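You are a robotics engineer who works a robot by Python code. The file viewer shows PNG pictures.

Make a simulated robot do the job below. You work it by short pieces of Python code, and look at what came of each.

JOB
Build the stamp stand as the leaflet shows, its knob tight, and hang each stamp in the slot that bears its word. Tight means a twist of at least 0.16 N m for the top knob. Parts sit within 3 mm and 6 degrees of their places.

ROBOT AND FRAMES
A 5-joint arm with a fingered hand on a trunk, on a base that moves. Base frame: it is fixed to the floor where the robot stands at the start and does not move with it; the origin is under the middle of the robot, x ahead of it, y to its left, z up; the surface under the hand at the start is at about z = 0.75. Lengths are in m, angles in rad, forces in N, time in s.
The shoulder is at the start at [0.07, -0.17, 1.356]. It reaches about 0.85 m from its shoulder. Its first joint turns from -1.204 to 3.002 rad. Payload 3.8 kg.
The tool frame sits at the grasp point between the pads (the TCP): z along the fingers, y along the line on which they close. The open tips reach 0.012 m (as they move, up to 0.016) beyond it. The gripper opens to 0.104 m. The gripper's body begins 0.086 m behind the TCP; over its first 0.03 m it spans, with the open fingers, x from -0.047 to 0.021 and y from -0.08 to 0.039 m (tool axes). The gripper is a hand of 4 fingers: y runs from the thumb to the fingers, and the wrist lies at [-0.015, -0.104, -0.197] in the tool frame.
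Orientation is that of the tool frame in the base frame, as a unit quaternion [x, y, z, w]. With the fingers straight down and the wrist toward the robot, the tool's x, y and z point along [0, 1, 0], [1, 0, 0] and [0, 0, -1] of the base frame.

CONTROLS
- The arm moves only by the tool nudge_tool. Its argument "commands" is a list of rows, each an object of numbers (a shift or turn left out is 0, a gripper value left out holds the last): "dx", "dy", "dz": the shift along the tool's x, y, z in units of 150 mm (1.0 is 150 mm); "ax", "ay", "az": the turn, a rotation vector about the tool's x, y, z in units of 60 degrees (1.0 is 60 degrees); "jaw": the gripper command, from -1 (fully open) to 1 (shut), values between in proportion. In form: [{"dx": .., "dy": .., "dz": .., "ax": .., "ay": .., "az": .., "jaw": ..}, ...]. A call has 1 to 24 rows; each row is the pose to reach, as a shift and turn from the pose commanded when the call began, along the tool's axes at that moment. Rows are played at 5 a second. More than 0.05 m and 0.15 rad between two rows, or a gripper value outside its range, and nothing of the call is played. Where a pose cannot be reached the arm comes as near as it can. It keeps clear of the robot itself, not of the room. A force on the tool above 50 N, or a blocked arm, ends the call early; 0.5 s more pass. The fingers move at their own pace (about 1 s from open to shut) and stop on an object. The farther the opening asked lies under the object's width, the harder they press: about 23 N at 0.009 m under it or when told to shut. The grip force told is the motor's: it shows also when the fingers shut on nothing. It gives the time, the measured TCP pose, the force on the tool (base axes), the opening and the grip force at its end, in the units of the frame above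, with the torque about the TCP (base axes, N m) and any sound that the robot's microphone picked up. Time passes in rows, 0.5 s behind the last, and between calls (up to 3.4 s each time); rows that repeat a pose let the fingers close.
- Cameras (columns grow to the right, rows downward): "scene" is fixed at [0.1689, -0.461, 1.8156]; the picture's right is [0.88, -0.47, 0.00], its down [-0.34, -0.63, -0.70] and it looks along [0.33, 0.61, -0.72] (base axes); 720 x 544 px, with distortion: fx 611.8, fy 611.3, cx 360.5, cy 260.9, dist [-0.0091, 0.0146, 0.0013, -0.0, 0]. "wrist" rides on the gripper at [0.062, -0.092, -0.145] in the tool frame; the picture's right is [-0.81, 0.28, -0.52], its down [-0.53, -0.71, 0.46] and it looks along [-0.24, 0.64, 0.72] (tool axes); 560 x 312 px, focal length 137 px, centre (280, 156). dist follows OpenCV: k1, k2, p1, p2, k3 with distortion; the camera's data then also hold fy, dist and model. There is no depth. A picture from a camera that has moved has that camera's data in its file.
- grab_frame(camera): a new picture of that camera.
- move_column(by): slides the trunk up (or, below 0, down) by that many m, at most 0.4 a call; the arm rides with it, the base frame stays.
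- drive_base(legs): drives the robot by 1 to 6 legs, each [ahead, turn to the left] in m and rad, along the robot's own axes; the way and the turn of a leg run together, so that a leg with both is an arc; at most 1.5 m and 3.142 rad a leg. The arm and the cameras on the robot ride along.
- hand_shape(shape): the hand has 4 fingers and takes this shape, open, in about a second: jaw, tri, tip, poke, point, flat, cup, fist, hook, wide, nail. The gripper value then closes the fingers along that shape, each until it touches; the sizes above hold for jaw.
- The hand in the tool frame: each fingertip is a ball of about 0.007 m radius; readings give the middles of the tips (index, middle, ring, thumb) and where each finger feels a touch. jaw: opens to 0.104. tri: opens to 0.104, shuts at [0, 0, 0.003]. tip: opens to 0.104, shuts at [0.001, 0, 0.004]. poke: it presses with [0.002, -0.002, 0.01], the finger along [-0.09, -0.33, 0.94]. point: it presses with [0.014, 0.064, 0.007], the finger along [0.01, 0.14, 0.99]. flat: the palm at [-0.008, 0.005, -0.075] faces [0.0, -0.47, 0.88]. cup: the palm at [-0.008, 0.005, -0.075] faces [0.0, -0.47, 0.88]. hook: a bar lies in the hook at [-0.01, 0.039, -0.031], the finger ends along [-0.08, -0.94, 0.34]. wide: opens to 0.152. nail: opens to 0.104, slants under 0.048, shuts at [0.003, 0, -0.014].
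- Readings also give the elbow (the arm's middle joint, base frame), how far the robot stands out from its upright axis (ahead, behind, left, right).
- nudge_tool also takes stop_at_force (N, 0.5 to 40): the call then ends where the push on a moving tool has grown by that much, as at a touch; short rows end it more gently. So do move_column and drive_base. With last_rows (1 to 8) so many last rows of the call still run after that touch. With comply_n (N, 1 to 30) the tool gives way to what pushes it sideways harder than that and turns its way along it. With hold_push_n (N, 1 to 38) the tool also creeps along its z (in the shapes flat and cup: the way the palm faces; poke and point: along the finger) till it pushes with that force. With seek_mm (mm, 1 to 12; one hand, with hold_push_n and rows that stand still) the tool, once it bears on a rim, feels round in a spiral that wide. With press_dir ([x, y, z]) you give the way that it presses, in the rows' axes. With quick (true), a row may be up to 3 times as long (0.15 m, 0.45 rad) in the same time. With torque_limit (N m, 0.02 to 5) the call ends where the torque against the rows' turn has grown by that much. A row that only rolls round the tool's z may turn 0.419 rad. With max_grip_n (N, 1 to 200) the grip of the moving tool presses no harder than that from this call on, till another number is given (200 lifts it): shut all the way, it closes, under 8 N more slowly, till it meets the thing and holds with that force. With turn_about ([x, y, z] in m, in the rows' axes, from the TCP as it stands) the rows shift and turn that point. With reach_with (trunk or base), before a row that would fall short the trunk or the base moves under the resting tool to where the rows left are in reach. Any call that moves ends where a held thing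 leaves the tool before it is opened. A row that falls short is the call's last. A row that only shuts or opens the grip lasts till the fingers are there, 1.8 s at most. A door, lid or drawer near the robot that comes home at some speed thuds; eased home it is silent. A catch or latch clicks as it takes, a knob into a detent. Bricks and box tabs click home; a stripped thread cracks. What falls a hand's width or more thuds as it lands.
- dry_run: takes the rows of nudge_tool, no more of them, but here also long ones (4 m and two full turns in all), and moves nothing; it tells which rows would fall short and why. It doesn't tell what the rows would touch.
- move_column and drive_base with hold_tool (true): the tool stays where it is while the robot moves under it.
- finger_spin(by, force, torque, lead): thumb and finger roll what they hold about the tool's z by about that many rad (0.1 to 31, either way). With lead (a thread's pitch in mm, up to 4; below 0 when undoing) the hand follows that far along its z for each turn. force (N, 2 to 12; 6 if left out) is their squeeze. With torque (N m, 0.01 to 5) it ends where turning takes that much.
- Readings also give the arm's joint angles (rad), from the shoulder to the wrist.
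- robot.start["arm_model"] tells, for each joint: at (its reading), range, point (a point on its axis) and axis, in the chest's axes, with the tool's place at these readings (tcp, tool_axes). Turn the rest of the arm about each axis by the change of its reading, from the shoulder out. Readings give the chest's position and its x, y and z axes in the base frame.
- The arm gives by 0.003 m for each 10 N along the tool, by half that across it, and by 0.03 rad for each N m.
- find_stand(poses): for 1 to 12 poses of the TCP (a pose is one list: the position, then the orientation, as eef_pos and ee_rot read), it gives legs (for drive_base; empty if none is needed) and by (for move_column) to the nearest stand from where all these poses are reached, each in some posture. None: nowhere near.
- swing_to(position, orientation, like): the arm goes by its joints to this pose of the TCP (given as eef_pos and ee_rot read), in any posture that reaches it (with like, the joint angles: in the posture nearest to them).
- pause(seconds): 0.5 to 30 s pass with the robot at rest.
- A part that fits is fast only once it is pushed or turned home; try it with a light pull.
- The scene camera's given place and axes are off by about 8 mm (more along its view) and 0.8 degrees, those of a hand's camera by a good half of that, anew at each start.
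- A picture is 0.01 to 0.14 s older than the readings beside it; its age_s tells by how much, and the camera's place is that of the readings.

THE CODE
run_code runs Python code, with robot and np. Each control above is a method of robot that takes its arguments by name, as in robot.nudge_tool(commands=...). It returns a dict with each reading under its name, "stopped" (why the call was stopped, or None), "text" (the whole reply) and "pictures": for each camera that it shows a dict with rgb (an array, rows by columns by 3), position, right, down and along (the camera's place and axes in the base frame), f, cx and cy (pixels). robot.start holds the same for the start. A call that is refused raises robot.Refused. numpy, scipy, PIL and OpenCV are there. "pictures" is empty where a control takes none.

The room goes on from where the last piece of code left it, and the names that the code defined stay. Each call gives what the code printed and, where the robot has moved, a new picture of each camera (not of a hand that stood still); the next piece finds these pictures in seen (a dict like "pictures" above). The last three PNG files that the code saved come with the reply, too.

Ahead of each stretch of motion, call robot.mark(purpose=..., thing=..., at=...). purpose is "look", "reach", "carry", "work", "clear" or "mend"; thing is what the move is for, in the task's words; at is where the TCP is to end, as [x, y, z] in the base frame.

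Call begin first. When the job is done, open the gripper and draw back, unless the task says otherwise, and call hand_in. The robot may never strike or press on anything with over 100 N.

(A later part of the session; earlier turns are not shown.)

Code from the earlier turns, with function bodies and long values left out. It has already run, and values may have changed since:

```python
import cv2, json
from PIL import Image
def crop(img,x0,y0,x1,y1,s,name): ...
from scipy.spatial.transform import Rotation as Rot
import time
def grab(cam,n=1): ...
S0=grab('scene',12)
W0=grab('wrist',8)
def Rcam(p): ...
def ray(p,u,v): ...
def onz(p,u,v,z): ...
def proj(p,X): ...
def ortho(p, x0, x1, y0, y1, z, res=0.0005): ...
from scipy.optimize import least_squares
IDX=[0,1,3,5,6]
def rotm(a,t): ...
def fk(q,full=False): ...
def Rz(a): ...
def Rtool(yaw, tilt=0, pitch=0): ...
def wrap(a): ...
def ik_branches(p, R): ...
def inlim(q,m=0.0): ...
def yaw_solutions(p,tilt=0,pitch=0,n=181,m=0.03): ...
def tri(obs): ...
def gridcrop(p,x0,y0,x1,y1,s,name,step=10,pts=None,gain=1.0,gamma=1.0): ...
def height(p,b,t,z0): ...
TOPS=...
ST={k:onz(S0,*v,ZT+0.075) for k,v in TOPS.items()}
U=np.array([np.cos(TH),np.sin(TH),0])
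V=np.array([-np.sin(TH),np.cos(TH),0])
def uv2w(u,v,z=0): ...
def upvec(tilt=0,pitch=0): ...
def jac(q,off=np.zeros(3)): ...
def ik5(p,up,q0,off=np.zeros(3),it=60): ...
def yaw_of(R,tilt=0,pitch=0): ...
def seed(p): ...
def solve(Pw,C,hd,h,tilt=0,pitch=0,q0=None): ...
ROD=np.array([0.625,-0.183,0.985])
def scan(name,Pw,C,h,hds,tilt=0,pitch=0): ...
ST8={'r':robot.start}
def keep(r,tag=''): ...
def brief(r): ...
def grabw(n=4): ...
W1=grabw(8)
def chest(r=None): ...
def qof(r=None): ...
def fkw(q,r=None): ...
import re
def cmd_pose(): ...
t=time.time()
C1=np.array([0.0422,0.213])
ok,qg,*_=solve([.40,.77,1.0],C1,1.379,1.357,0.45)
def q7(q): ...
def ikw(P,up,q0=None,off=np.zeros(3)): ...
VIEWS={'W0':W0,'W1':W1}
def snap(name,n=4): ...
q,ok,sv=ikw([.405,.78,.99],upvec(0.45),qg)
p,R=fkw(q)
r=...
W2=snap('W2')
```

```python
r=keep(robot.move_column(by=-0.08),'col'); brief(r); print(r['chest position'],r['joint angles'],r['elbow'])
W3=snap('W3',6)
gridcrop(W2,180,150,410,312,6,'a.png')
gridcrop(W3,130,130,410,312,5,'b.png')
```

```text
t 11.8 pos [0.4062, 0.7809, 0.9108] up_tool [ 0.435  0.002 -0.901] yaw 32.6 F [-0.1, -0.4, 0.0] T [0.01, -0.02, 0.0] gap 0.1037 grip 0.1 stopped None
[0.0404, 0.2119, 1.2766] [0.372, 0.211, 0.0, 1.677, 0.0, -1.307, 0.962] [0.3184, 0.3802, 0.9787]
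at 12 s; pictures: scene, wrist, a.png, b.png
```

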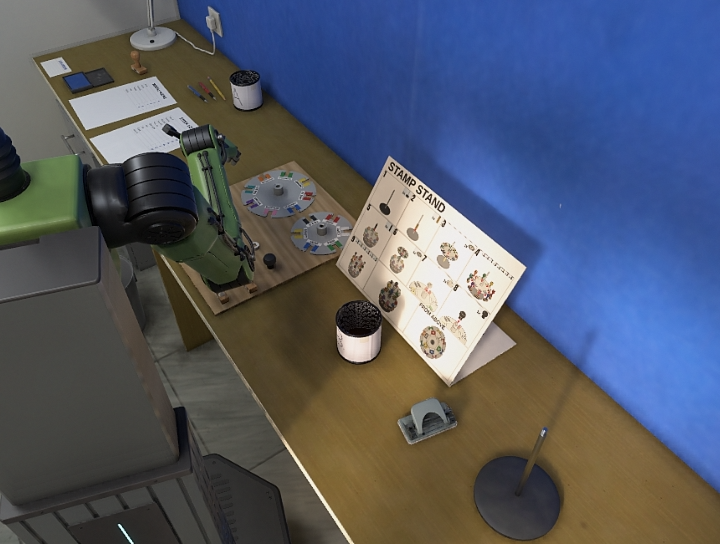

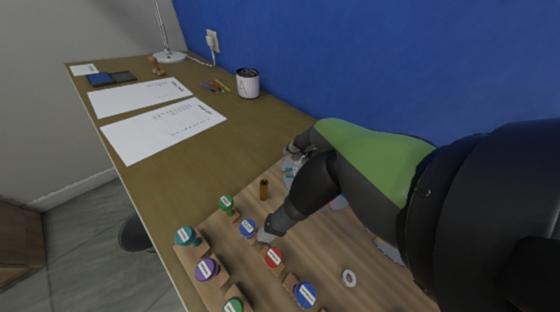

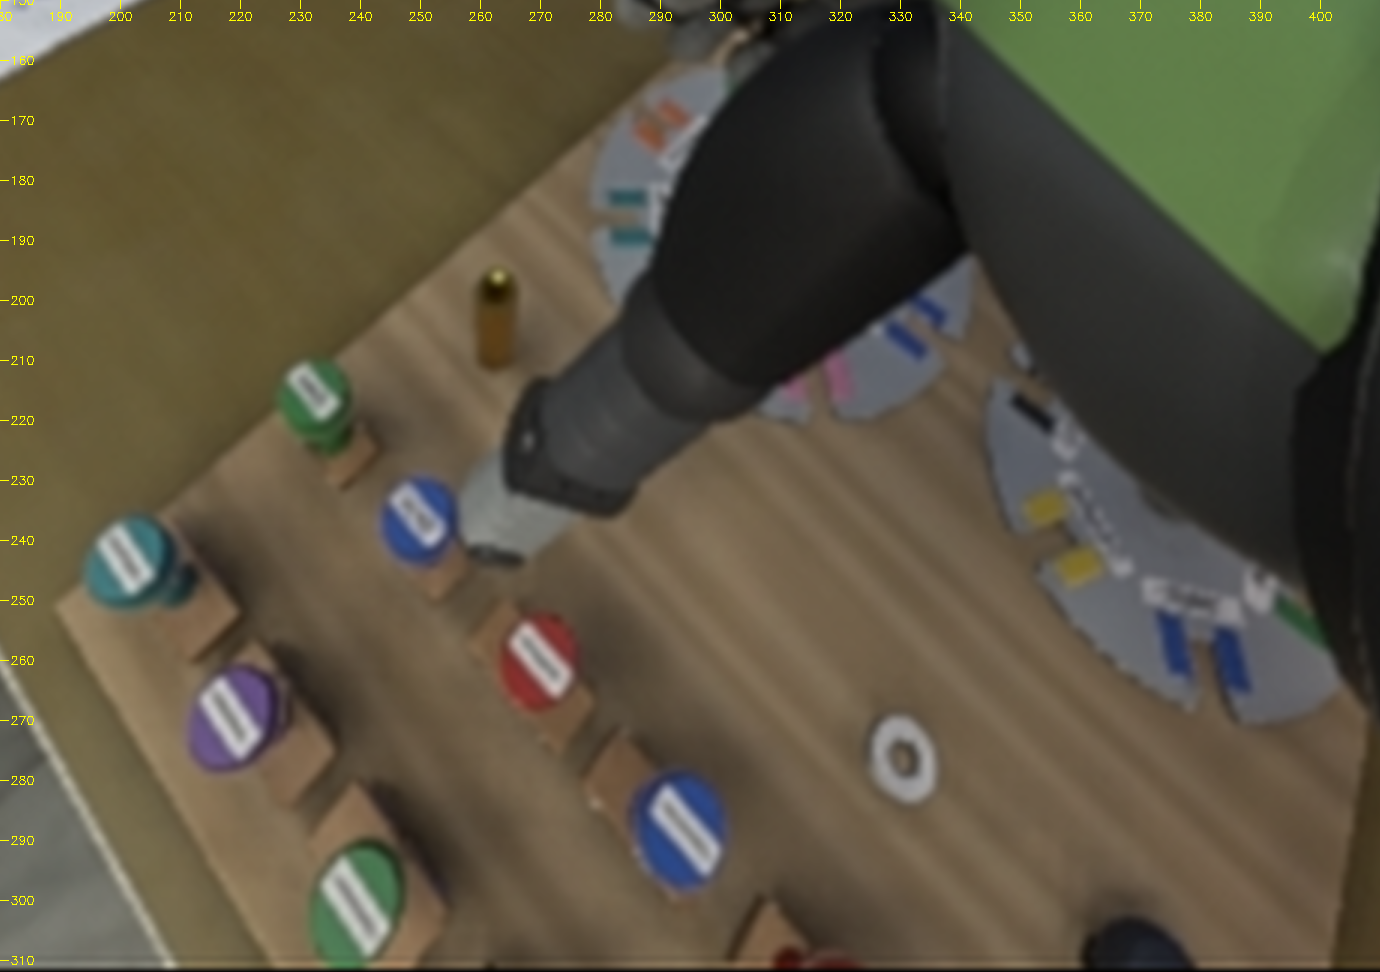

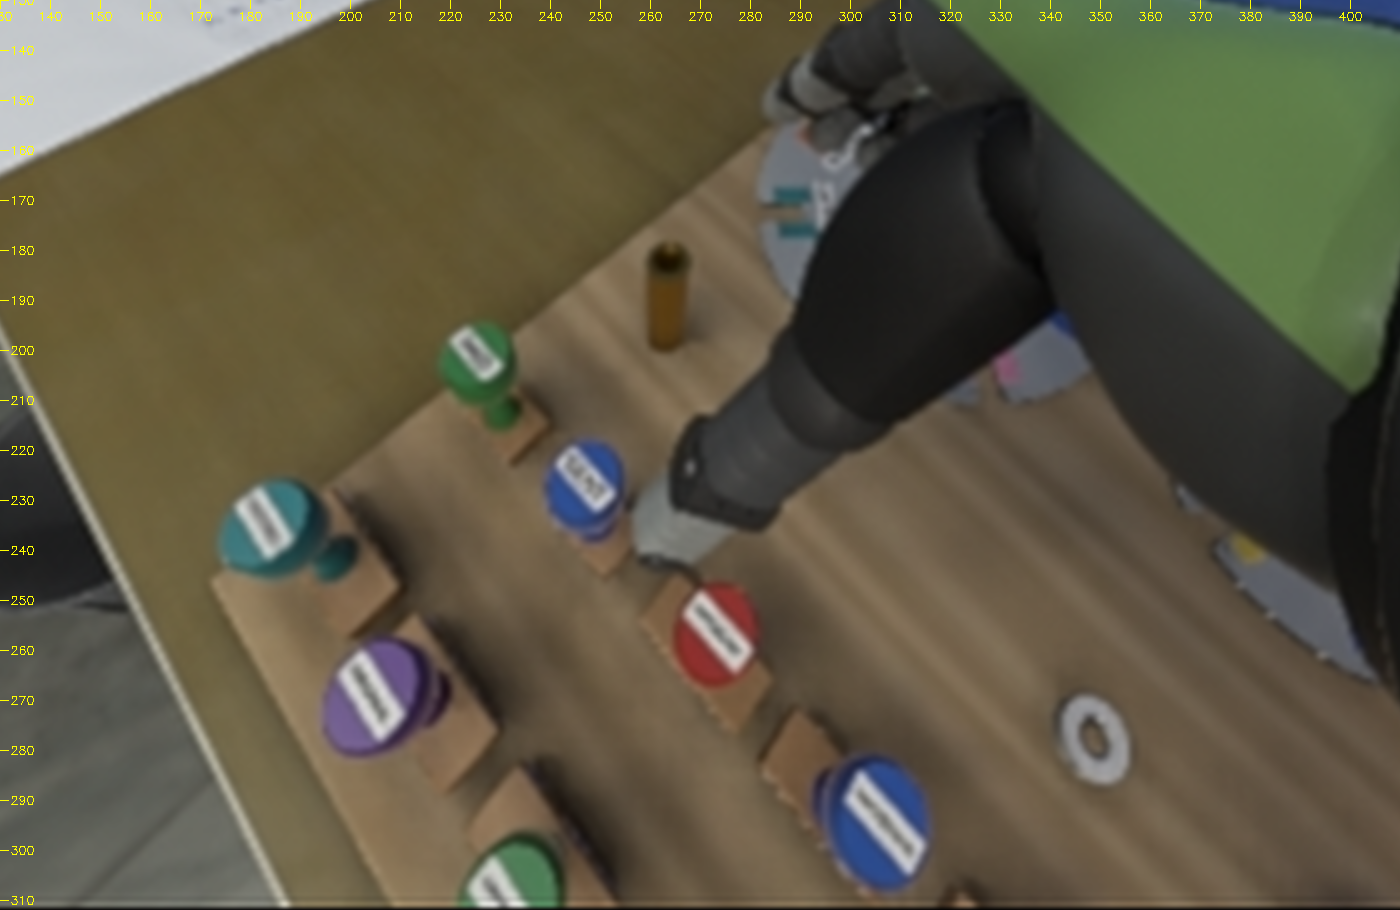

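```python
PTS0={'p1a':(69,100),'p1b':(155.5,76),'p1c':(177.5,102),'p1d':(85,130.5),'p2a':(89,138.5),'p2b':(179,107.5),'p2c':(208.5,136.5),'p2d':(115.5,172.5)}
PW={k:onz(S0,*v,0.75) for k,v in PTS0.items()}
PW.update(t1=onz(S0,149.2,217,.757),t2=onz(S0,293.5,160.5,.757),t3=onz(S0,215,314,.757),washer=onz(S0,254.2,244.6,.764))
def tiles(views,pts,half=10,s=6,name='a.png',marks=None):
    rows=[]
    for vn,p in views.items():
        row=[]
        for k,X in pts.items():
            u,v=proj(p,X); u0,v0=int(round(u))-half,int(round(v))-half
            m=[(u,v)] if marks is None else ([marks[vn][k]] if k in marks.get(vn,{}) else None)
            im=gridcrop(p,u0,v0,u0+2*half,v0+2*half,s,None,step=0,pts=m)
            cv2.putText(im,'%s %s'%(vn,k),(2,10),0,0.35,(255,255,0),1); cv2.putText(im,'%d,%d'%(u0,v0),(2,2*half*s-3),0,0.35,(255,255,0),1)
            row.append(im)
        rows.append(np.hstack(row))
    Image.fromarray(np.vstack(rows)).save(name)
tiles(dict(S0=S0,W1=W1,W2=W2,W3=W3),PW)
tiles(dict(S0=S0,W1=W1,W2=W2,W3=W3),ST,name='b.png',half=9,s=6)
```

```text
at 12 s; pictures: a.png, b.png
```

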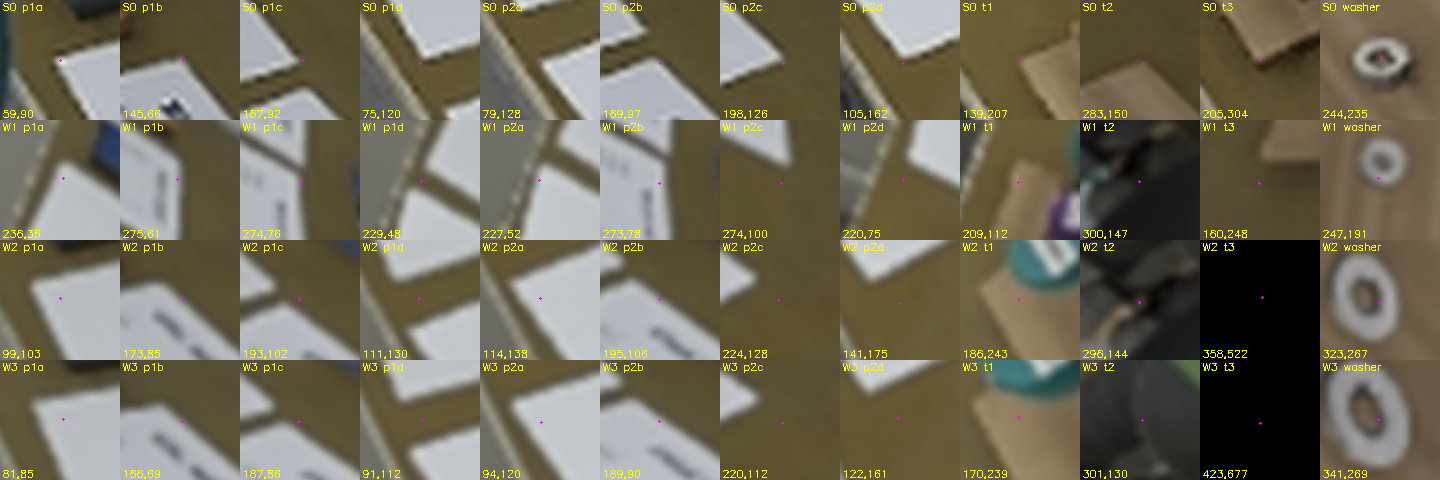

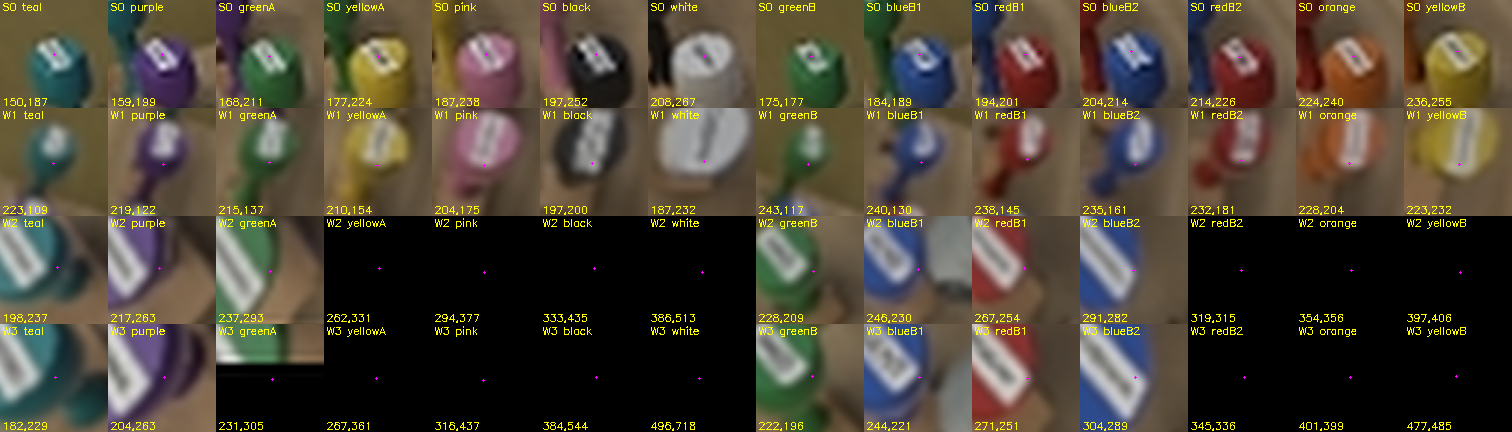

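```python
from scipy.ndimage import map_coordinates, gaussian_filter, binary_fill_holes, label as cclabel
def samp(img,uv): 
    uv=np.asarray(uv); return map_coordinates(img,[uv[...,1],uv[...,0]],order=3,mode='nearest')
def edgeline(g,a,b,w=2.5,lo=0.12,hi=0.88):
    a=np.array(a,float);b=np.array(b,float); d=(b-a)/np.linalg.norm(b-a); n=np.array([-d[1],d[0]])
    ts=np.linspace(lo,hi,25); ss=np.linspace(-w,w,41)
    pts=a+ts[:,None,None]*(b-a)+ss[None,:,None]*n
    v=samp(g,pts); gr=np.diff(v,axis=1); sg=np.sign(gr.sum()); gr=np.maximum(gr*sg,0)**2
    s=(gr*(ss[1:]+ss[:-1])/2).sum(1)/gr.sum(1)
    c=np.polyfit(ts,s,1); e=np.abs(s-np.polyval(c,ts)); k=e<max(0.25,2*np.median(e)); c=np.polyfit(ts[k],s[k],1)
    return a+c[1]*n,b+(c[0]+c[1])*n
def isect(l1,l2):
    h=lambda l: np.cross(np.r_[l[0],1],np.r_[l[1],1]); x=np.cross(h(l1),h(l2)); return x[:2]/x[2]
def quad(p,cs,ch=2):
    g=p['f32'][...,ch]; cs=[np.array(c,float) for c in cs]
    for it in range(3):
        L=[edgeline(g,cs[i],cs[(i+1)%4],w=2.0 if it else 2.5) for i in range(4)]
        cs=[isect(L[i-1],L[i]) for i in range(4)]
    return cs
OBS={}
def add(v,k,uv): OBS.setdefault(v,{})[k]=np.array(uv,float)
VIEWS['S0']=S0
init={'S0':[PTS0[k] for k in PTS0],
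 'W1':[(246,42),(285,68),(284.5,83),(237,56),(236,59),(283,85),(286,107.5),(231,82)],
 'W2':[(104,110),(180.5,92),(199,109.5),(117,137),(119,145),(201,112.5),(230.5,134),(146,182)],
 'W3':[(86.5,92),(173,76),(193,93),(98,119),(99,127),(196,96),(226.5,118),(127,166.5)]}
for v,c in init.items():
    cs=quad(VIEWS[v],c[:4])+quad(VIEWS[v],c[4:])
    for k,u,c0 in zip(PTS0,cs,c): add(v,k,u)
    print(v,(np.array(cs)-np.array(c)).round(1).tolist())
def labelc(p,uv,rad):
    s=8; x0,y0=uv[0]-rad,uv[1]-rad
    M=np.array([[s,0,-x0*s],[0,s,-y0*s]],float); n=int(2*rad*s)
    im=cv2.warpAffine(p['f32'].astype(np.float32),M,(n,n),flags=cv2.INTER_CUBIC)
    sat=(im.max(2)-im.min(2))/(im.max(2)+1); w=im.min(2)
    th=0.5*(np.percentile(w,97)+np.percentile(w,30)); m=(w>th)
    m=cv2.morphologyEx(m.astype(np.uint8),cv2.MORPH_CLOSE,np.ones((9,9),np.uint8))
    lab,nl=cclabel(m); yy,xx=np.mgrid[:n,:n]; near=np.hypot(xx-n/2,yy-n/2)<n*0.3
    ids=[i for i in range(1,nl+1) if (near&(lab==i)).sum()>20]
    pts=np.argwhere(np.isin(lab,ids))[:,::-1]; hull=cv2.convexHull(pts.astype(np.int32)); Mm=cv2.moments(hull)
    return np.array([x0+Mm['m10']/Mm['m00']/s,y0+Mm['m01']/Mm['m00']/s])
man={'W1':dict(teal=(232.2,114.6),purple=(228.5,127.4),greenA=(224.3,142),yellowA=(219.3,159.8),pink=(213.5,180.5),black=(206,205.5),white=(196.8,236.2),greenB=(252.4,122.8),blueB1=(250.2,135.3),redB1=(247.7,149.8),blueB2=(244.9,166.8),redB2=(241.7,186.2),orange=(237.9,209.2),yellowB=(233.2,237.3)),
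 'W2':dict(teal=(200.4,243.1),purple=(218.3,269.6),greenA=(238.9,301.5),greenB=(232.2,215.2),blueB1=(249.5,236.3),redB1=(270,260.3),blueB2=(294.2,288.6)),
 'W3':dict(teal=(182.8,234.5),purple=(204,269),greenB=(225,200.2),blueB1=(246.8,226),redB1=(273.8,256.8),blueB2=(307.2,294.4)),'S0':TOPS}
for v,d in man.items():
    for k,u in d.items():
        rad={'S0':4.5,'W1':6.5,'W2':10,'W3':12}[v]
        c=labelc(VIEWS[v],u,rad); e=np.linalg.norm(c-u)
        add(v,k,(c+u)/2 if e<0.5 else u)
add('S0','washer',(254.2,244.6)); add('W1','washer',(257.6,198)); add('W2','washer',(330.5,276.3)); add('W3','washer',(348.8,277.5))
add('S0','t1',(149,217)); add('W1','t1',(218.7,118.6)); add('W2','t1',(189.2,250.8)); add('W3','t1',(172.2,246))
add('S0','t3',(215.2,314)); add('W1','t3',(170,254.5))
add('S0','brass',(213.6,181.2)); add('W1','brass',(269.7,135.2)); add('W2','brass',(262.6,197.8)); add('W3','brass',(263.6,182))
add('S0','blacktube',(225.6,193.8)); add('W1','blacktube',(270,150.8))
add('S0','bighub',(277.5,185.7)); add('W1','bighub',(297.7,165.3))
add('S0','smallhub',(321,225.4)); add('W1','smallhub',(304.6,220))
add('S0','leafL',(335.8,264.3)); add('W1','leafL',(292.3,260.6))
add('S0','leafR',(449.3,386.5)); add('W0','leafR',(177.7,100.5))
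add('S0','leafB',(516,343)); add('W0','leafB',(206.8,76.7))
add('S0','rodtop',(544.7,429)); add('W0','rodtop',(270,95.5))
add('S0','rodfoot',(517.3,493)); add('W0','rodfoot',(241,144))
CAMOFF=np.array([0.0628,-0.092,-0.1452]); RCT=Rot.from_matrix(np.array([[-0.8105,-0.5325,-0.244],[0.2745,-0.7135,0.6447],[-0.5174,0.4555,0.7243]])).as_matrix()
def corr(p,x,dv=None):
    # x: 3 shift + 3 rot in the camera's own axes
    Rc=Rot.from_matrix(Rcam(p)).as_matrix(); o=dict(p); pos=p['position']+Rc@x[:3]; Rn=Rc@Rot.from_rotvec(x[3:6]).as_matrix()
    if dv is not None: pos=pos+dv[:3]; Rn=Rot.from_rotvec(dv[3:]).as_matrix()@Rn
    o['position']=pos; o['right'],o['down'],o['along']=Rn.T; return o
CAL={'w':np.zeros(6),'s':np.zeros(6),'dv':{}}
def bundle(extra=None,verbose=True,sp=0.0006,sr=0.001):
    names=sorted({k for v in OBS for k in OBS[v] if sum(k in OBS[u] for u in OBS)>1})
    wv=[v for v in OBS if v[0]=='W']
    X0=np.array([tri([(corr(VIEWS[v],CAL['w' if v[0]=='W' else 's']),OBS[v][k]) for v in OBS if k in OBS[v]])[0] for k in names])
    def unpack(x): return x[:6],x[6:12],x[12:12+6*len(wv)].reshape(-1,6),x[12+6*len(wv):].reshape(-1,3)
    def f(x,show=False):
        w,s,dv,X=unpack(x); res=[w[:3]/0.003,w[3:]/0.006,s[:3]/0.007,s[3:]/0.01,(dv[:,:3]/sp).ravel(),(dv[:,3:]/sr).ravel()]
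        for v in OBS:
            p=corr(VIEWS[v],w,dv[wv.index(v)]) if v[0]=='W' else corr(VIEWS[v],s)
            ks=[k for k in OBS[v] if k in names]
            e=proj(p,X[[names.index(k) for k in ks]])-np.array([OBS[v][k] for k in ks])
            res.append((e/0.25).ravel())
            if show: print(v,'rms %.2f'%np.sqrt((e**2).mean()),[(k,x.round(1).tolist()) for k,x in zip(ks,e) if np.abs(x).max()>0.6])
        P_=dict(zip(names,X))
        zs=np.array([P_[k][2] for k in TOPS if k in P_]); res.append((zs-zs.mean())/0.0002)
        zs=np.array([P_[k][2] for k in PTS0]); res.append((zs-zs.mean())/0.0005)
        if extra: res.append(extra(P_,w,s))
        return np.concatenate(res)
    x0=np.r_[CAL['w'],CAL['s'],np.zeros(6*len(wv)),X0.ravel()]
    o=least_squares(f,x0,loss='soft_l1',f_scale=1.5,x_scale=0.001)
    w,s,dv,X=unpack(o.x); CAL.update(w=w,s=s,dv=dict(zip(wv,dv)),P=dict(zip(names,X)))
    cov=np.linalg.pinv(o.jac.T@o.jac); sd=np.sqrt(np.diag(cov)); CAL['sd']=dict(zip(names,unpack(sd)[3]))
    if verbose:
        f(o.x,True); print('w',w,'sd',sd[:6]); print('s',s,'sd',sd[6:12]); print(dv)
bundle()
for k,X in CAL['P'].items(): print(k,X,CAL['sd'][k])
```

```text
S0 [[-1.0, -0.2], [-0.6, -0.4], [-0.6, 0.5], [0.4, -0.7], [-0.5, -0.1], [-0.9, -0.8], [0.3, -0.8], [-0.0, -0.8]]
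W1 [[0.5, -0.8], [0.0, -0.2], [0.1, 0.9], [2.6, -0.1], [1.2, -0.2], [0.6, 0.2], [-0.5, 0.3], [-0.0, -0.2]]
W2 [[-0.3, 0.2], [-0.8, -0.2], [0.5, 0.4], [-0.1, -0.2], [-0.4, 0.0], [-0.6, -0.0], [0.0, 0.4], [0.0, -0.1]]
W3 [[-0.4, 0.0], [-0.1, 0.4], [0.5, 0.9], [-0.4, -0.3], [-0.5, -0.0], [-1.5, 0.5], [0.7, 0.5], [-0.6, -0.1]]
S0 rms 0.13 []
W1 rms 0.16 []
W2 rms 0.10 []
W3 rms 0.09 []
W0 rms 0.13 []
w [ 0.0005 -0.0027  0.0017 -0.0007 -0.0022  0.0013] sd [0.0013 0.0013 0.0028 0.0018 0.0016 0.0019]
s [-0.0051 -0.0038 -0.0075  0.0047 -0.0005 -0.0024] sd [0.0028 0.0032 0.003  0.0021 0.002  0.002 ]
[[-0.0001  0.0001 -0.     -0.0003 -0.      0.0003]
 [ 0.0005 -0.0004  0.0001 -0.0001 -0.0001 -0.0006]
 [-0.0004  0.0002 -0.0001  0.0002  0.0003  0.0001]
 [ 0.0001  0.      0.      0.     -0.0002  0.0002]]
bighub [0.5752 0.7898 0.7897] [0.0022 0.0034 0.0043]
black [0.3096 0.5537 0.8388] [0.0011 0.0014 0.0034]
blacktube [0.4259 0.7574 0.8417] [0.0017 0.0037 0.0045]
blueB1 [0.3498 0.7836 0.8388] [0.0012 0.0018 0.0034]
blueB2 [0.3637 0.6724 0.8388] [0.0011 0.0015 0.0034]
brass [0.4175 0.8316 0.8324] [0.0013 0.0021 0.0036]
greenA [0.2891 0.72   0.8389] [0.0011 0.0016 0.0034]
greenB [0.3435 0.8398 0.8388] [0.0012 0.0019 0.0034]
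leafB [0.8385 0.0886 0.7516] [0.0057 0.0034 0.007 ]
leafL [0.5953 0.479  0.7581] [0.0019 0.0016 0.0037]
leafR [0.6484 0.0645 0.7528] [0.0046 0.0036 0.0077]
orange [0.3768 0.5617 0.8388] [0.0012 0.0015 0.0034]
p1a [0.1507 1.5746 0.7562] [0.002  0.0043 0.0039]
p1b [0.446  1.5994 0.7562] [0.002  0.0048 0.0039]
p1c [0.4645 1.3883 0.7561] [0.0019 0.0041 0.0039]
p1d [0.1687 1.3638 0.756 ] [0.0017 0.0037 0.0039]
p2a [0.168  1.3138 0.7562] [0.0016 0.0035 0.0039]
p2b [0.4601 1.3638 0.7561] [0.0018 0.0041 0.0039]
p2c [0.4971 1.1559 0.7561] [0.0018 0.0033 0.0039]
p2d [0.2042 1.1058 0.7561] [0.0013 0.0028 0.0039]
pink [0.3031 0.6092 0.8388] [0.0011 0.0015 0.0034]
purple [0.2827 0.7755 0.8388] [0.0011 0.0017 0.0034]
redB1 [0.3567 0.7278 0.8389] [0.0011 0.0016 0.0034]
redB2 [0.3699 0.6171 0.8389] [0.0012 0.0016 0.0034]
rodfoot [ 0.6279 -0.1808  0.7622] [0.0039 0.0015 0.0063]
rodtop [ 0.6271 -0.1811  0.9884] [0.0033 0.0013 0.0039]
smallhub [0.6103 0.5897 0.7916] [0.002  0.002  0.0038]
t1 [0.2381 0.8578 0.7637] [0.0012 0.0019 0.0037]
t3 [0.2859 0.4627 0.7628] [0.0012 0.0014 0.0037]
teal [0.2759 0.8312 0.8388] [0.0011 0.0018 0.0034]
washer [0.442  0.6219 0.7725] [0.0013 0.0015 0.0035]
white [0.316  0.498  0.8388] [0.0012 0.0014 0.0034]
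yellowA [0.2962 0.6649 0.8388] [0.0011 0.0016 0.0034]
yellowB [0.3835 0.5062 0.8388] [0.0013 0.0014 0.0034]
at 12 s; pictures: none, as the robot has not moved
```

```python
CMD={}
def sync():
    CMD['p'],CMD['R']=cmd_pose(); return CMD['p'],CMD['R']
def jaw_of(gap): return float(np.clip(1-2*gap/0.104,-1,1))
def cw(p): return corr(p,CAL['w'])
def cs_(p): return corr(p,CAL['s'])
def toolpose(p):
    # tool pose that belongs to a wrist picture's camera data
    R=Rot.from_matrix(Rcam(p)@RCT.T).as_matrix(); return p['position']-R@CAMOFF,R
def chest(r=None):
    r=r or ST8['r']; A=np.array(r['chest axes']).T; return np.array(r['chest position']),Rz(np.arctan2(A[1,0]-A[0,1],A[0,0]+A[1,1]))
from scipy.interpolate import CubicSpline, PchipInterpolator
def path(wps,ups=None,off=np.zeros(3),speed=0.028,rspeed=0.10,ease=True,blend=0.02,nmin=1):
    # wps: world points for the tool point 'off'; ups: up vector (tool axes) at each; returns feasible poses
    p0=CMD['p']+CMD['R']@off; u0=CMD['R'].T@np.array([0,0,1.])
    P=[p0]+[np.array(w,float) for w in wps]
    if ups is None: ups=[u0]*len(wps)
    if isinstance(ups,np.ndarray) and ups.ndim==1: ups=[ups]*len(wps)
    Us=[u0]+list(ups); Y=np.c_[np.array(P),np.array(Us)*0.25]
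    d=np.r_[0,np.cumsum(np.maximum(np.linalg.norm(np.diff(Y,axis=0),axis=1),1e-6))]
    s=np.linspace(0,d[-1],121); D=np.stack([np.interp(s,d,Y[:,i]) for i in range(6)],1)
    if blend and len(wps)>1:
        sg=blend/2/(s[1]-s[0]); n=min(int(4*sg)+1,120)
        E=np.r_[2*D[0]-D[n:0:-1],D,2*D[-1]-D[-2:-n-2:-1]]
        from scipy.ndimage import gaussian_filter1d
        D=gaussian_filter1d(E,sg,axis=0,mode='nearest')[n:n+121]; D[-1]=Y[-1]; D[0]=Y[0]
    q=qof(); Q=[];poses=[]
    for y in D:
        q,ok,sv=ikw(y[:3],y[3:]/np.linalg.norm(y[3:]),q,off)
        if not ok: raise RuntimeError('no IK at %s q %s'%(y,q))
        Q.append(q); poses.append(fkw(q))
    c=[0]
    for i in range(1,len(poses)):
        c.append(c[-1]+max(np.linalg.norm(poses[i][0]-poses[i-1][0])/speed,Rot.from_matrix(poses[i][1]@poses[i-1][1].T).magnitude()/rspeed,1e-9))
    n=max(nmin,int(np.ceil(c[-1]+(1 if ease and c[-1]>1.5 else 0))))
    w=np.ones(n)
    if ease and n>2: w[0]=0.55; w[-1]=0.45
    t=np.cumsum(w)/w.sum()*c[-1]; Q=np.array(Q)
    out=[]
    for tt in t:
        y=np.array([np.interp(tt,c,D[:,i]) for i in range(6)]); q=np.array([np.interp(tt,c,Q[:,i]) for i in range(5)])
        q,ok,sv=ikw(y[:3],y[3:]/np.linalg.norm(y[3:]),q,off); out.append(fkw(q))
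    path.Q=Q
    return out
def rows_of(poses,jaws=None):
    rows=[]
    for i,(p,R) in enumerate(poses):
        d=CMD['R'].T@(p-CMD['p'])/0.15; a=Rot.from_matrix(CMD['R'].T@R).as_rotvec()/(np.pi/3)
        row=dict(zip(('dx','dy','dz','ax','ay','az'),[round(float(x),5) for x in np.r_[d,a]]))
        if jaws is not None:
            j=jaws if np.isscalar(jaws) else jaws[i]
            if j is not None: row['jaw']=float(j)
        rows.append(row)
    return rows
def play(poses,jaws=None,tag='',**kw):
    assert len(poses)<=24,len(poses)
    r=keep(robot.nudge_tool(commands=rows_of(poses,jaws),**kw),tag)
    if r['stopped'] or any(k in kw for k in('hold_push_n','comply_n','seek_mm')): sync()
    else: CMD['p'],CMD['R']=poses[-1]
    brief(r)
    extra=[l for l in r['text'].split('\n') if not any(l.startswith(k) for k in KNOWN)]
    if extra: print('  >>',extra)
    return r
KNOWN=[l.split(':')[0] for l in robot.start['text'].split('\n')]
def dry(poses): print('dry:',robot.dry_run(commands=rows_of(poses))['text'].split('\n')[0])
sync(); print(CMD, toolpose(W3))
GOFF=np.array([-0.002,0,0.0035]); UPT=upvec(0.45)
B=CAL['P']['brass']
ps=path([[B[0],B[1],0.875],[B[0],B[1],0.857]],UPT,GOFF); dry(ps); print(len(ps))
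r=play(ps,jaw_of(0.042),'pre brass'); print(r['fingertips'],r['chest position'])
W4=snap('W4',6); print(CMD['p'],toolpose(W4)[0])
def tipdots(p,tips,rad=0.007):
    tp,R=toolpose(p); pc=cw(p); out=[]
    for t in tips:
        X=tp+R@np.array(t); d=X-pc['position']; d/=np.linalg.norm(d); a=np.cross(d,[0,0,1]); a/=np.linalg.norm(a); b=np.cross(d,a)
        out+=[X+rad*(np.cos(s)*a+np.sin(s)*b) for s in np.linspace(0,6.28,24)]
    return proj(pc,np.array(out))
def circ(c,r,n=36): return np.array([np.array(c)+r*np.array([np.cos(s),np.sin(s),0]) for s in np.linspace(0,2*np.pi,n,endpoint=False)])
gridcrop(W4,230,130,340,250,9,'a.png',pts=np.r_[tipdots(W4,r['fingertips']),proj(cw(W4),circ(B,0.007))])
gridcrop(W4,130,180,410,312,5,'b.png')
```

```text
{'p': array([0.4048, 0.78  , 0.9098]), 'R': array([[-0.4847,  0.8426, -0.2348],
       [ 0.7592,  0.5386,  0.3655],
       [ 0.4345, -0.0011, -0.9007]])} (array([0.4054, 0.7799, 0.9122]), array([[-0.4849,  0.8426, -0.2345],
       [ 0.7575,  0.5386,  0.3689],
       [ 0.4371,  0.0012, -0.8994]]))
dry: every row is in reach
4
t 13.1 pos [0.4179, 0.8325, 0.8602] up_tool [ 0.435 -0.007 -0.9  ] yaw 34.4 F [-0.1, 0.3, 0.2] T [-0.01, 0.02, 0.01] gap 0.0478 grip 3.0 stopped None
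  >> ["joints allow a turn about the tool's z of: [0.0, 0.0]"]
[[0.0059, 0.0312, 0.0041], [-0.0108, 0.0314, 0.0038], [-0.0272, 0.0304, 0.0002], [0.0007, -0.031, 0.0035]] [0.0408, 0.2119, 1.2765]
[0.4174 0.8319 0.861 ] [0.4172 0.8337 0.8616]
at 13 s; pictures: scene, wrist, a.png, b.png
```

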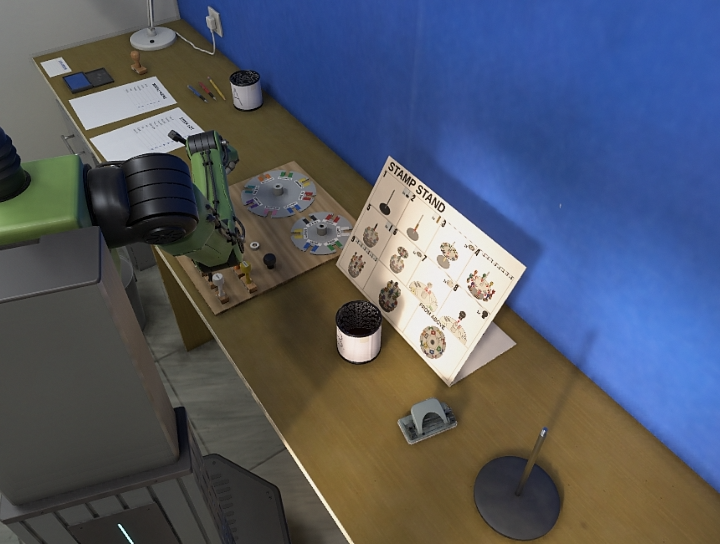

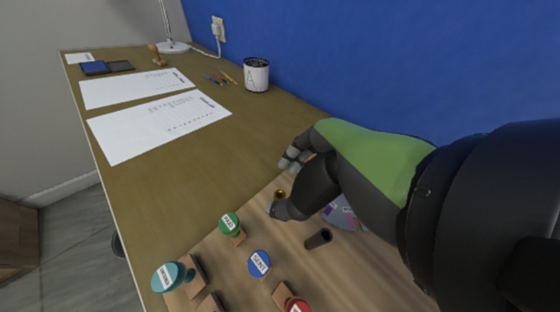

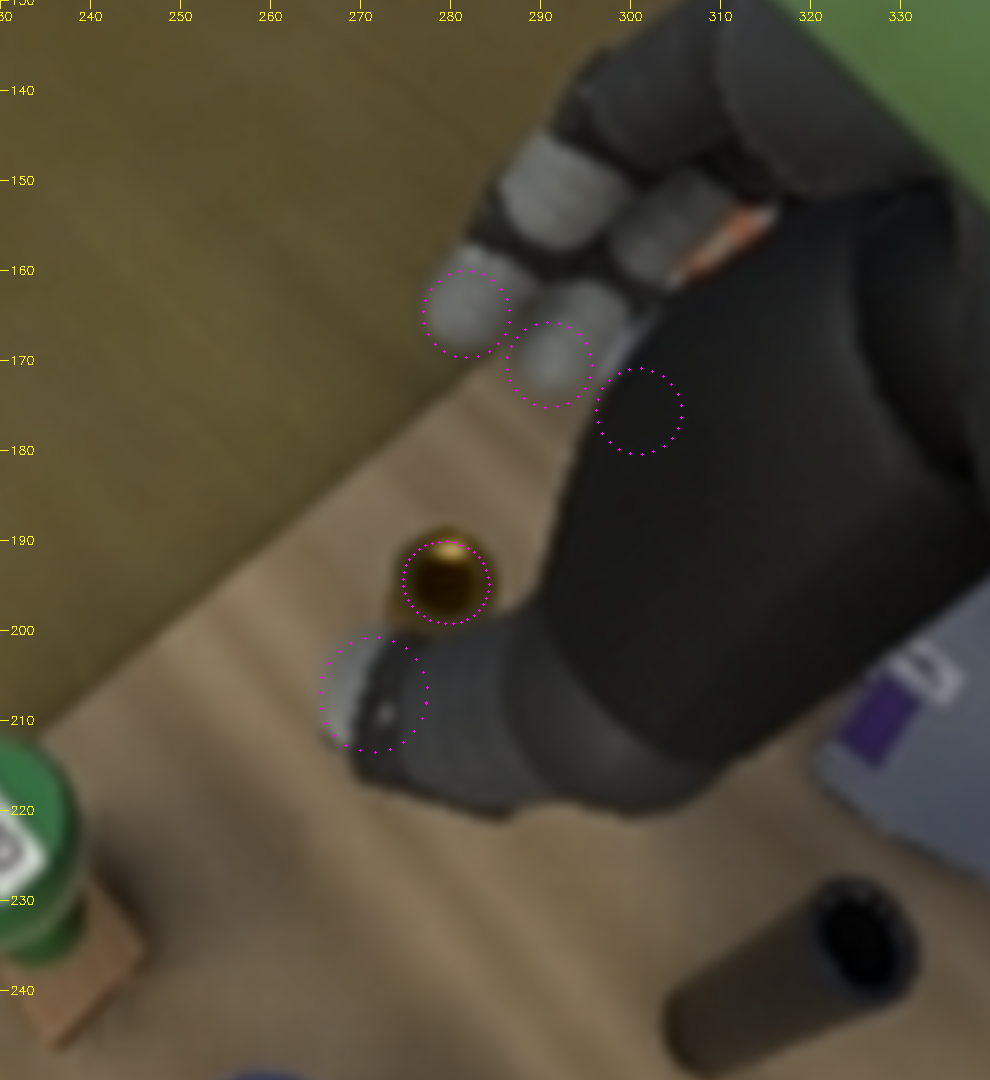

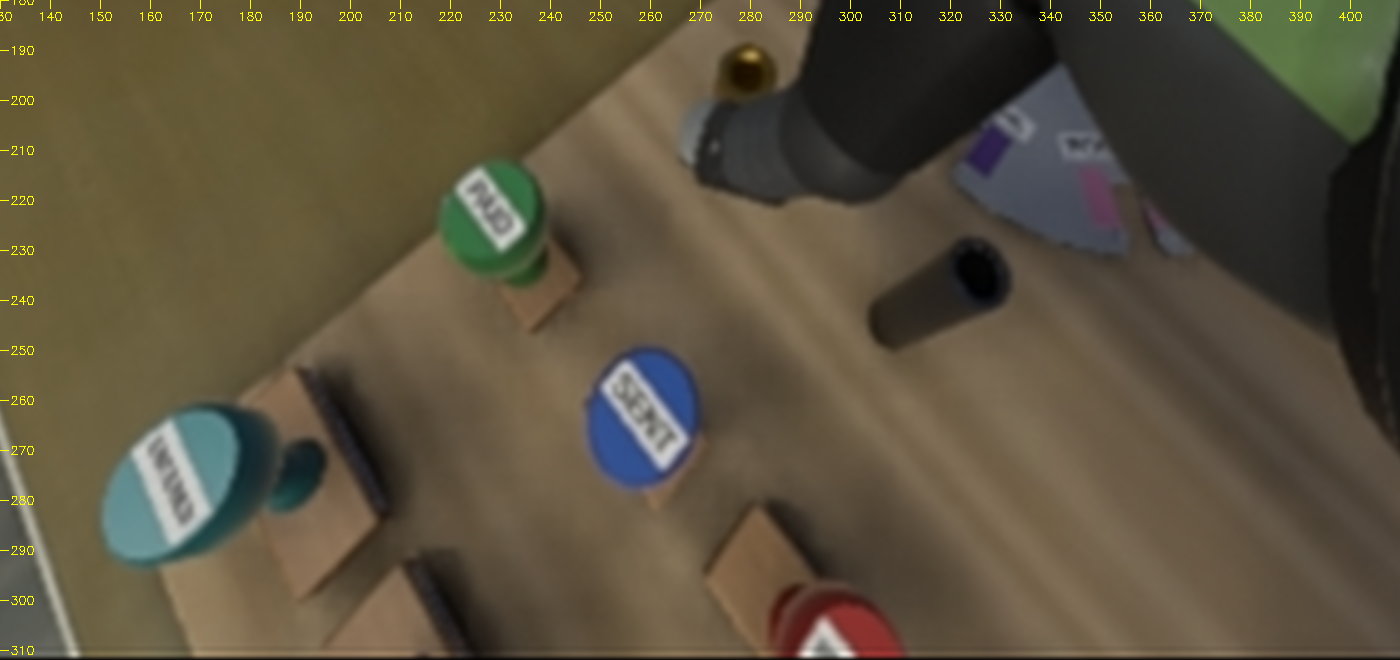

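```python
def patch(p,c,half,res,ax=None):
    # ortho patch round world point c; picture up = ax (default U), left = perpendicular
    ax=U if ax is None else ax; lf=np.cross([0,0,1.],ax); t=np.arange(-half,half+res/2,res)
    X=np.array(c)-t[:,None,None]*ax-t[None,:,None]*lf
    uv=proj(p,X).astype(np.float32); src=p['f32'].astype(np.float32) if 'f32' in p else p['rgb'].astype(np.float32)
    ins=(uv[...,0].min()>0.5)&(uv[...,1].min()>0.5)&(uv[...,0].max()<src.shape[1]-1.5)&(uv[...,1].max()<src.shape[0]-1.5)&(((np.array(c)-p['position'])@p['along'])>0.02)
    return cv2.remap(src,uv[...,0],uv[...,1],cv2.INTER_CUBIC),X,ins
def labelfit(p,c):
    im,X,ins=patch(p,c,0.0135,0.00015)
    if not ins: return None
    n=im.shape[0]; yy,xx=np.mgrid[:n,:n]-n//2; w=im.min(2); disc=np.hypot(xx,yy)*0.00015<0.0125
    th=0.5*(np.percentile(w[disc],95)+np.percentile(w[disc],20)); m=((w>th)&disc).astype(np.uint8)
    if m.sum()<500: return None
    m=cv2.morphologyEx(m,cv2.MORPH_OPEN,np.ones((3,3),np.uint8))
    if m.sum()<300: return None
    hull=cv2.convexHull(np.argwhere(m)[:,::-1].astype(np.int32)); Mm=cv2.moments(hull); (_,(a,b),_)=cv2.minAreaRect(hull)
    a,b=max(a,b)*0.15,min(a,b)*0.15
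    if not(17<a<24.5 and 6<b<11): return None
    cx_,cy_=Mm['m10']/Mm['m00']-n//2,Mm['m01']/Mm['m00']-n//2
    return np.array(c)-cy_*0.00015*U-cx_*0.00015*V,(round(a,1),round(b,1))
GONE=set()
def autoobs(v,papers=True):
    p=cw(VIEWS[v]); P_=CAL['P']; out=[]
    for k in TOPS:
        if k in GONE or k=='white': continue
        f=labelfit(p,P_[k])
        if f is not None and np.linalg.norm(f[0]-P_[k])<0.003: add(v,k,proj(p,f[0])); out.append((k,((f[0]-P_[k])[:2]*1000).round(1).tolist()))
    if papers:
        ks=list(PTS0)
        for kk in (ks[:4],ks[4:]):
            uv=proj(p,np.array([P_[k] for k in kk]))
            if uv.min()>4 and uv[:,0].max()<555 and uv[:,1].max()<307 and all((P_[k]-p['position'])@p['along']>0.05 for k in kk):
                try:
                    c=quad(VIEWS[v],uv)
                    for k,u,u0 in zip(kk,c,uv):
                        if np.linalg.norm(u-u0)<1.3: add(v,k,u)
                except Exception as e: pass
    print(v,out,len(OBS.get(v,{})))
for v in ('W2','W3','W4'): autoobs(v)
add('W4','brass',(279.4,194.3)); add('W4','blacktube',(326,234.6)); add('W4','t1',(162,289)); del OBS['W4']['t1']
bundle()
for k in ('brass','blacktube','teal','p2d','t1','washer'): print(k,CAL['P'][k],CAL['sd'][k])
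```

```text
W2 [('teal', [-0.3, 0.5]), ('purple', [-0.5, 0.6]), ('greenB', [-0.6, 0.2]), ('blueB1', [-0.2, 1.3]), ('redB1', [-0.2, 1.0]), ('blueB2', [-0.5, 0.8])] 18
W3 [('teal', [0.5, -0.0]), ('purple', [0.5, -0.0]), ('greenB', [0.4, -0.5]), ('blueB1', [0.8, 0.3]), ('redB1', [0.7, 0.5])] 17
W4 [('teal', [0.5, 1.2]), ('greenB', [0.3, 0.8]), ('blueB1', [0.7, 1.5])] 11
S0 rms 0.13 []
W1 rms 0.16 []
W2 rms 0.10 []
W3 rms 0.05 []
W0 rms 0.13 []
W4 rms 0.06 []
w [ 0.0007 -0.0022  0.0024 -0.0002 -0.0023  0.0018] sd [0.0013 0.0012 0.0029 0.0016 0.0015 0.0018]
s [-0.0041 -0.0027 -0.0075  0.0053 -0.0008 -0.0023] sd [0.0026 0.0031 0.003  0.002  0.0019 0.002 ]
[[-0.0001  0.0001 -0.0001 -0.0004 -0.0001  0.0003]
 [ 0.0006 -0.0002  0.0001  0.0001 -0.0002 -0.0006]
 [-0.0003  0.0006 -0.0001  0.0002  0.0002  0.0002]
 [ 0.0001 -0.      0.     -0.     -0.0002  0.0002]
 [-0.0002 -0.0005 -0.     -0.0001  0.0001 -0.0001]]
brass [0.4178 0.8318 0.8319] [0.0012 0.0019 0.0035]
blacktube [0.4264 0.7564 0.8425] [0.0012 0.0017 0.0033]
teal [0.2764 0.8321 0.8378] [0.0011 0.0018 0.0033]
p2d [0.2046 1.1072 0.7549] [0.0012 0.0026 0.0037]
t1 [0.2385 0.8583 0.7629] [0.0011 0.0019 0.0036]
washer [0.4425 0.6223 0.7716] [0.0013 0.0015 0.0034]
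at 13 s; pictures: none, as the robot has not moved
```

```python
KNOWN.append('joints allow')
B=CAL['P']['brass']
ps=path([[B[0],B[1],0.820]],UPT,GOFF,speed=0.014)
n=len(ps); ps2=ps+[ps[-1]]*3
r=play(ps2,[jaw_of(0.036)]*(n+1)+[1.0,1.0],'grasp brass',max_grip_n=10); print(r['fingertips'])
W5=snap('W5',4)
gridcrop(W5,230,130,340,250,9,'a.png',pts=np.r_[tipdots(W5,r['fingertips']),proj(cw(W5),circ(B,0.008))])
```

```text
t 16.3 pos [0.4189, 0.8319, 0.8259] up_tool [ 0.435 -0.004 -0.9  ] yaw 35.1 F [0.0, 1.3, -0.6] T [0.0, -0.04, 0.0] gap 0.0112 grip 9.8 stopped None
  >> ['mean force: [-0.02, 0.06, -0.04]', 'touch: [[0.0027, 0.0054, 0.0028], [-0.0088, 0.0071, 0.0052], -, [0.0001, -0.0094, 0.0015]]']
[[0.0063, 0.0081, 0.0039], [-0.0108, 0.0118, 0.0029], [-0.0271, 0.0046, 0.001], [0.0003, -0.014, 0.0022]]
at 16 s; pictures: scene, wrist, a.png
```

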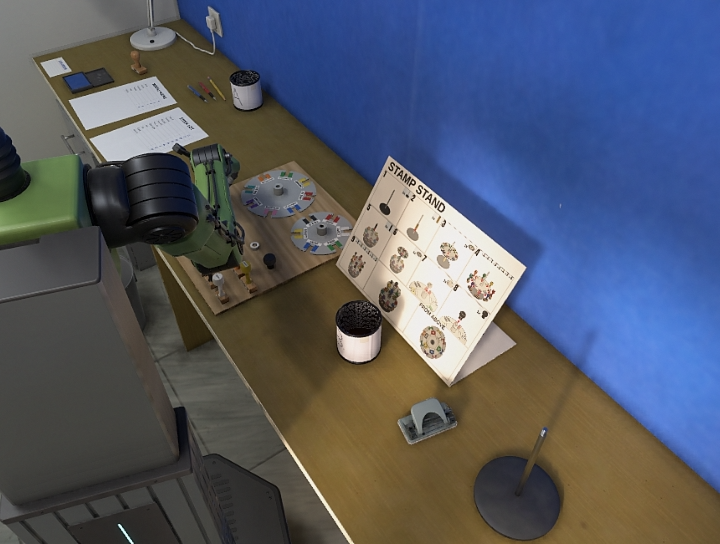

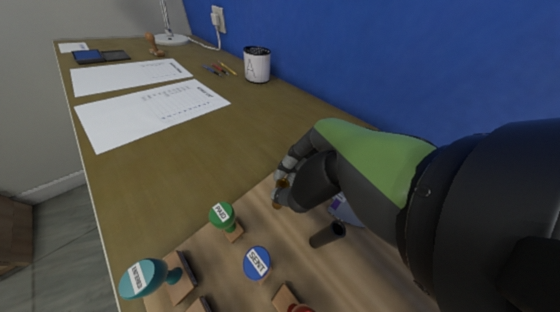

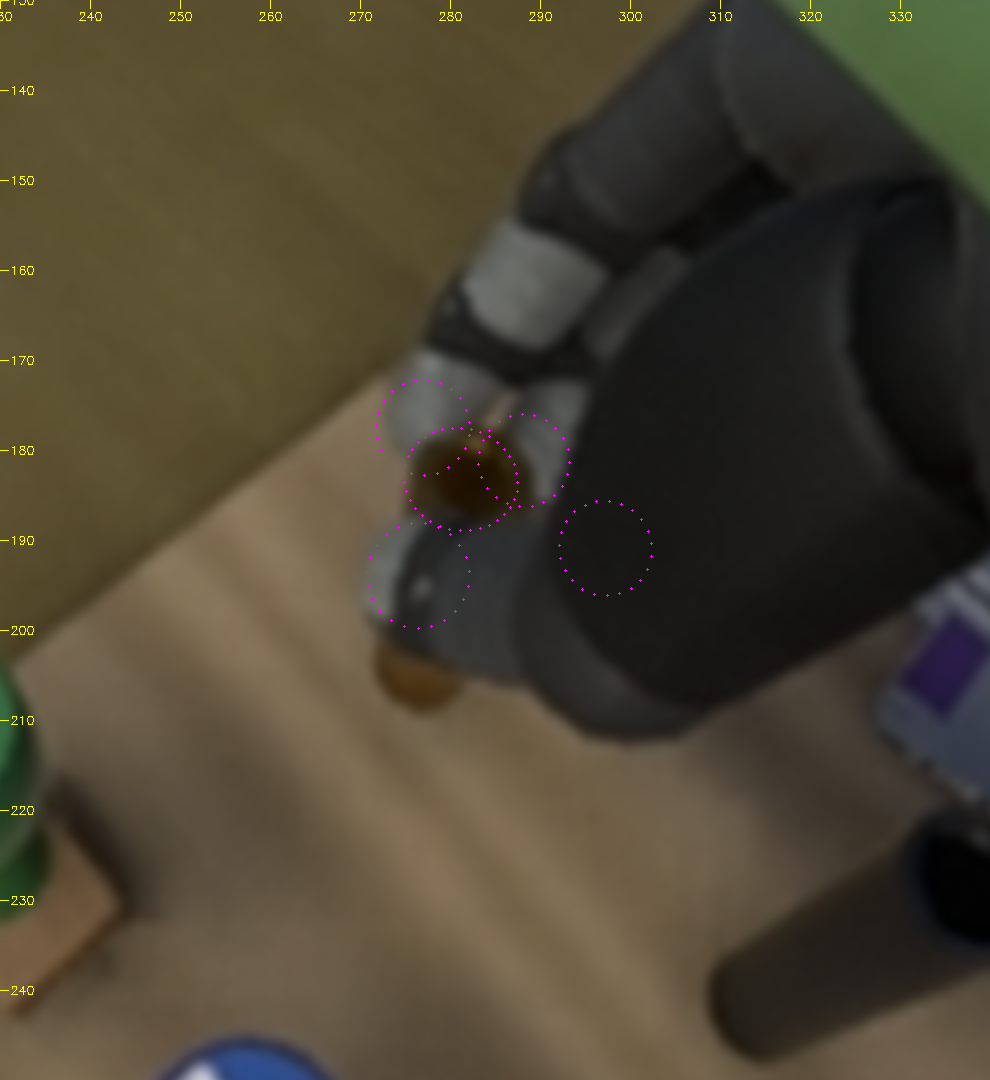

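```python
ROD=CAL['P']['rodtop'].copy(); print(ROD)
def heading(): c,Rc=chest(); return np.arctan2(Rc[1,0],Rc[0,0])
def pre_turn(Pw,hd):
    c,Rc=chest(); d=np.array(Pw)-c; return c+Rz(heading()-hd)@d
robot.mark(purpose='carry',thing='brass tube',at=[ROD[0],ROD[1],0.82])
T=pre_turn([ROD[0],ROD[1],1.09],np.radians(-15)); print(T)
ps=path([[B[0],B[1],0.92],T],UPT,GOFF,speed=0.03)
r=play(ps,None,'lift brass'); print(r['fingertips'])
W6=snap('W6',4)
tp,R=toolpose(W6); tp5,R5=toolpose(W5)
top_t=R5.T@(B-tp5); bot_t=R5.T@(B-[0,0,0.069]-tp5); print(top_t,bot_t)
gridcrop(W6,250,160,310,220,14,'a.png',pts=proj(cw(W6),np.r_[circ(tp+R@top_t,0.008),circ(tp+R@bot_t,0.008)]))
```

```text
[ 0.6277 -0.1816  0.9878]
[0.3937 0.8245 1.09  ]
t 18.9 pos [0.3966, 0.8233, 1.096] up_tool [ 0.438  0.003 -0.899] yaw 34.4 F [-0.7, -0.6, -1.7] T [0.0, -0.02, 0.01] gap 0.0108 grip 9.8 stopped None
  >> ['touch: [[0.0028, 0.0041, 0.0029], [-0.0077, 0.0064, 0.005], -, [0.0007, -0.0085, 0.0019]]']
[[0.0063, 0.0081, 0.0039], [-0.0111, 0.011, 0.0042], [-0.0271, 0.0046, 0.001], [0.0003, -0.014, 0.0022]]
[ 0.002  -0.0018 -0.0053] [-0.0281 -0.0016  0.0568]
at 19 s; pictures: scene, wrist, a.png
```

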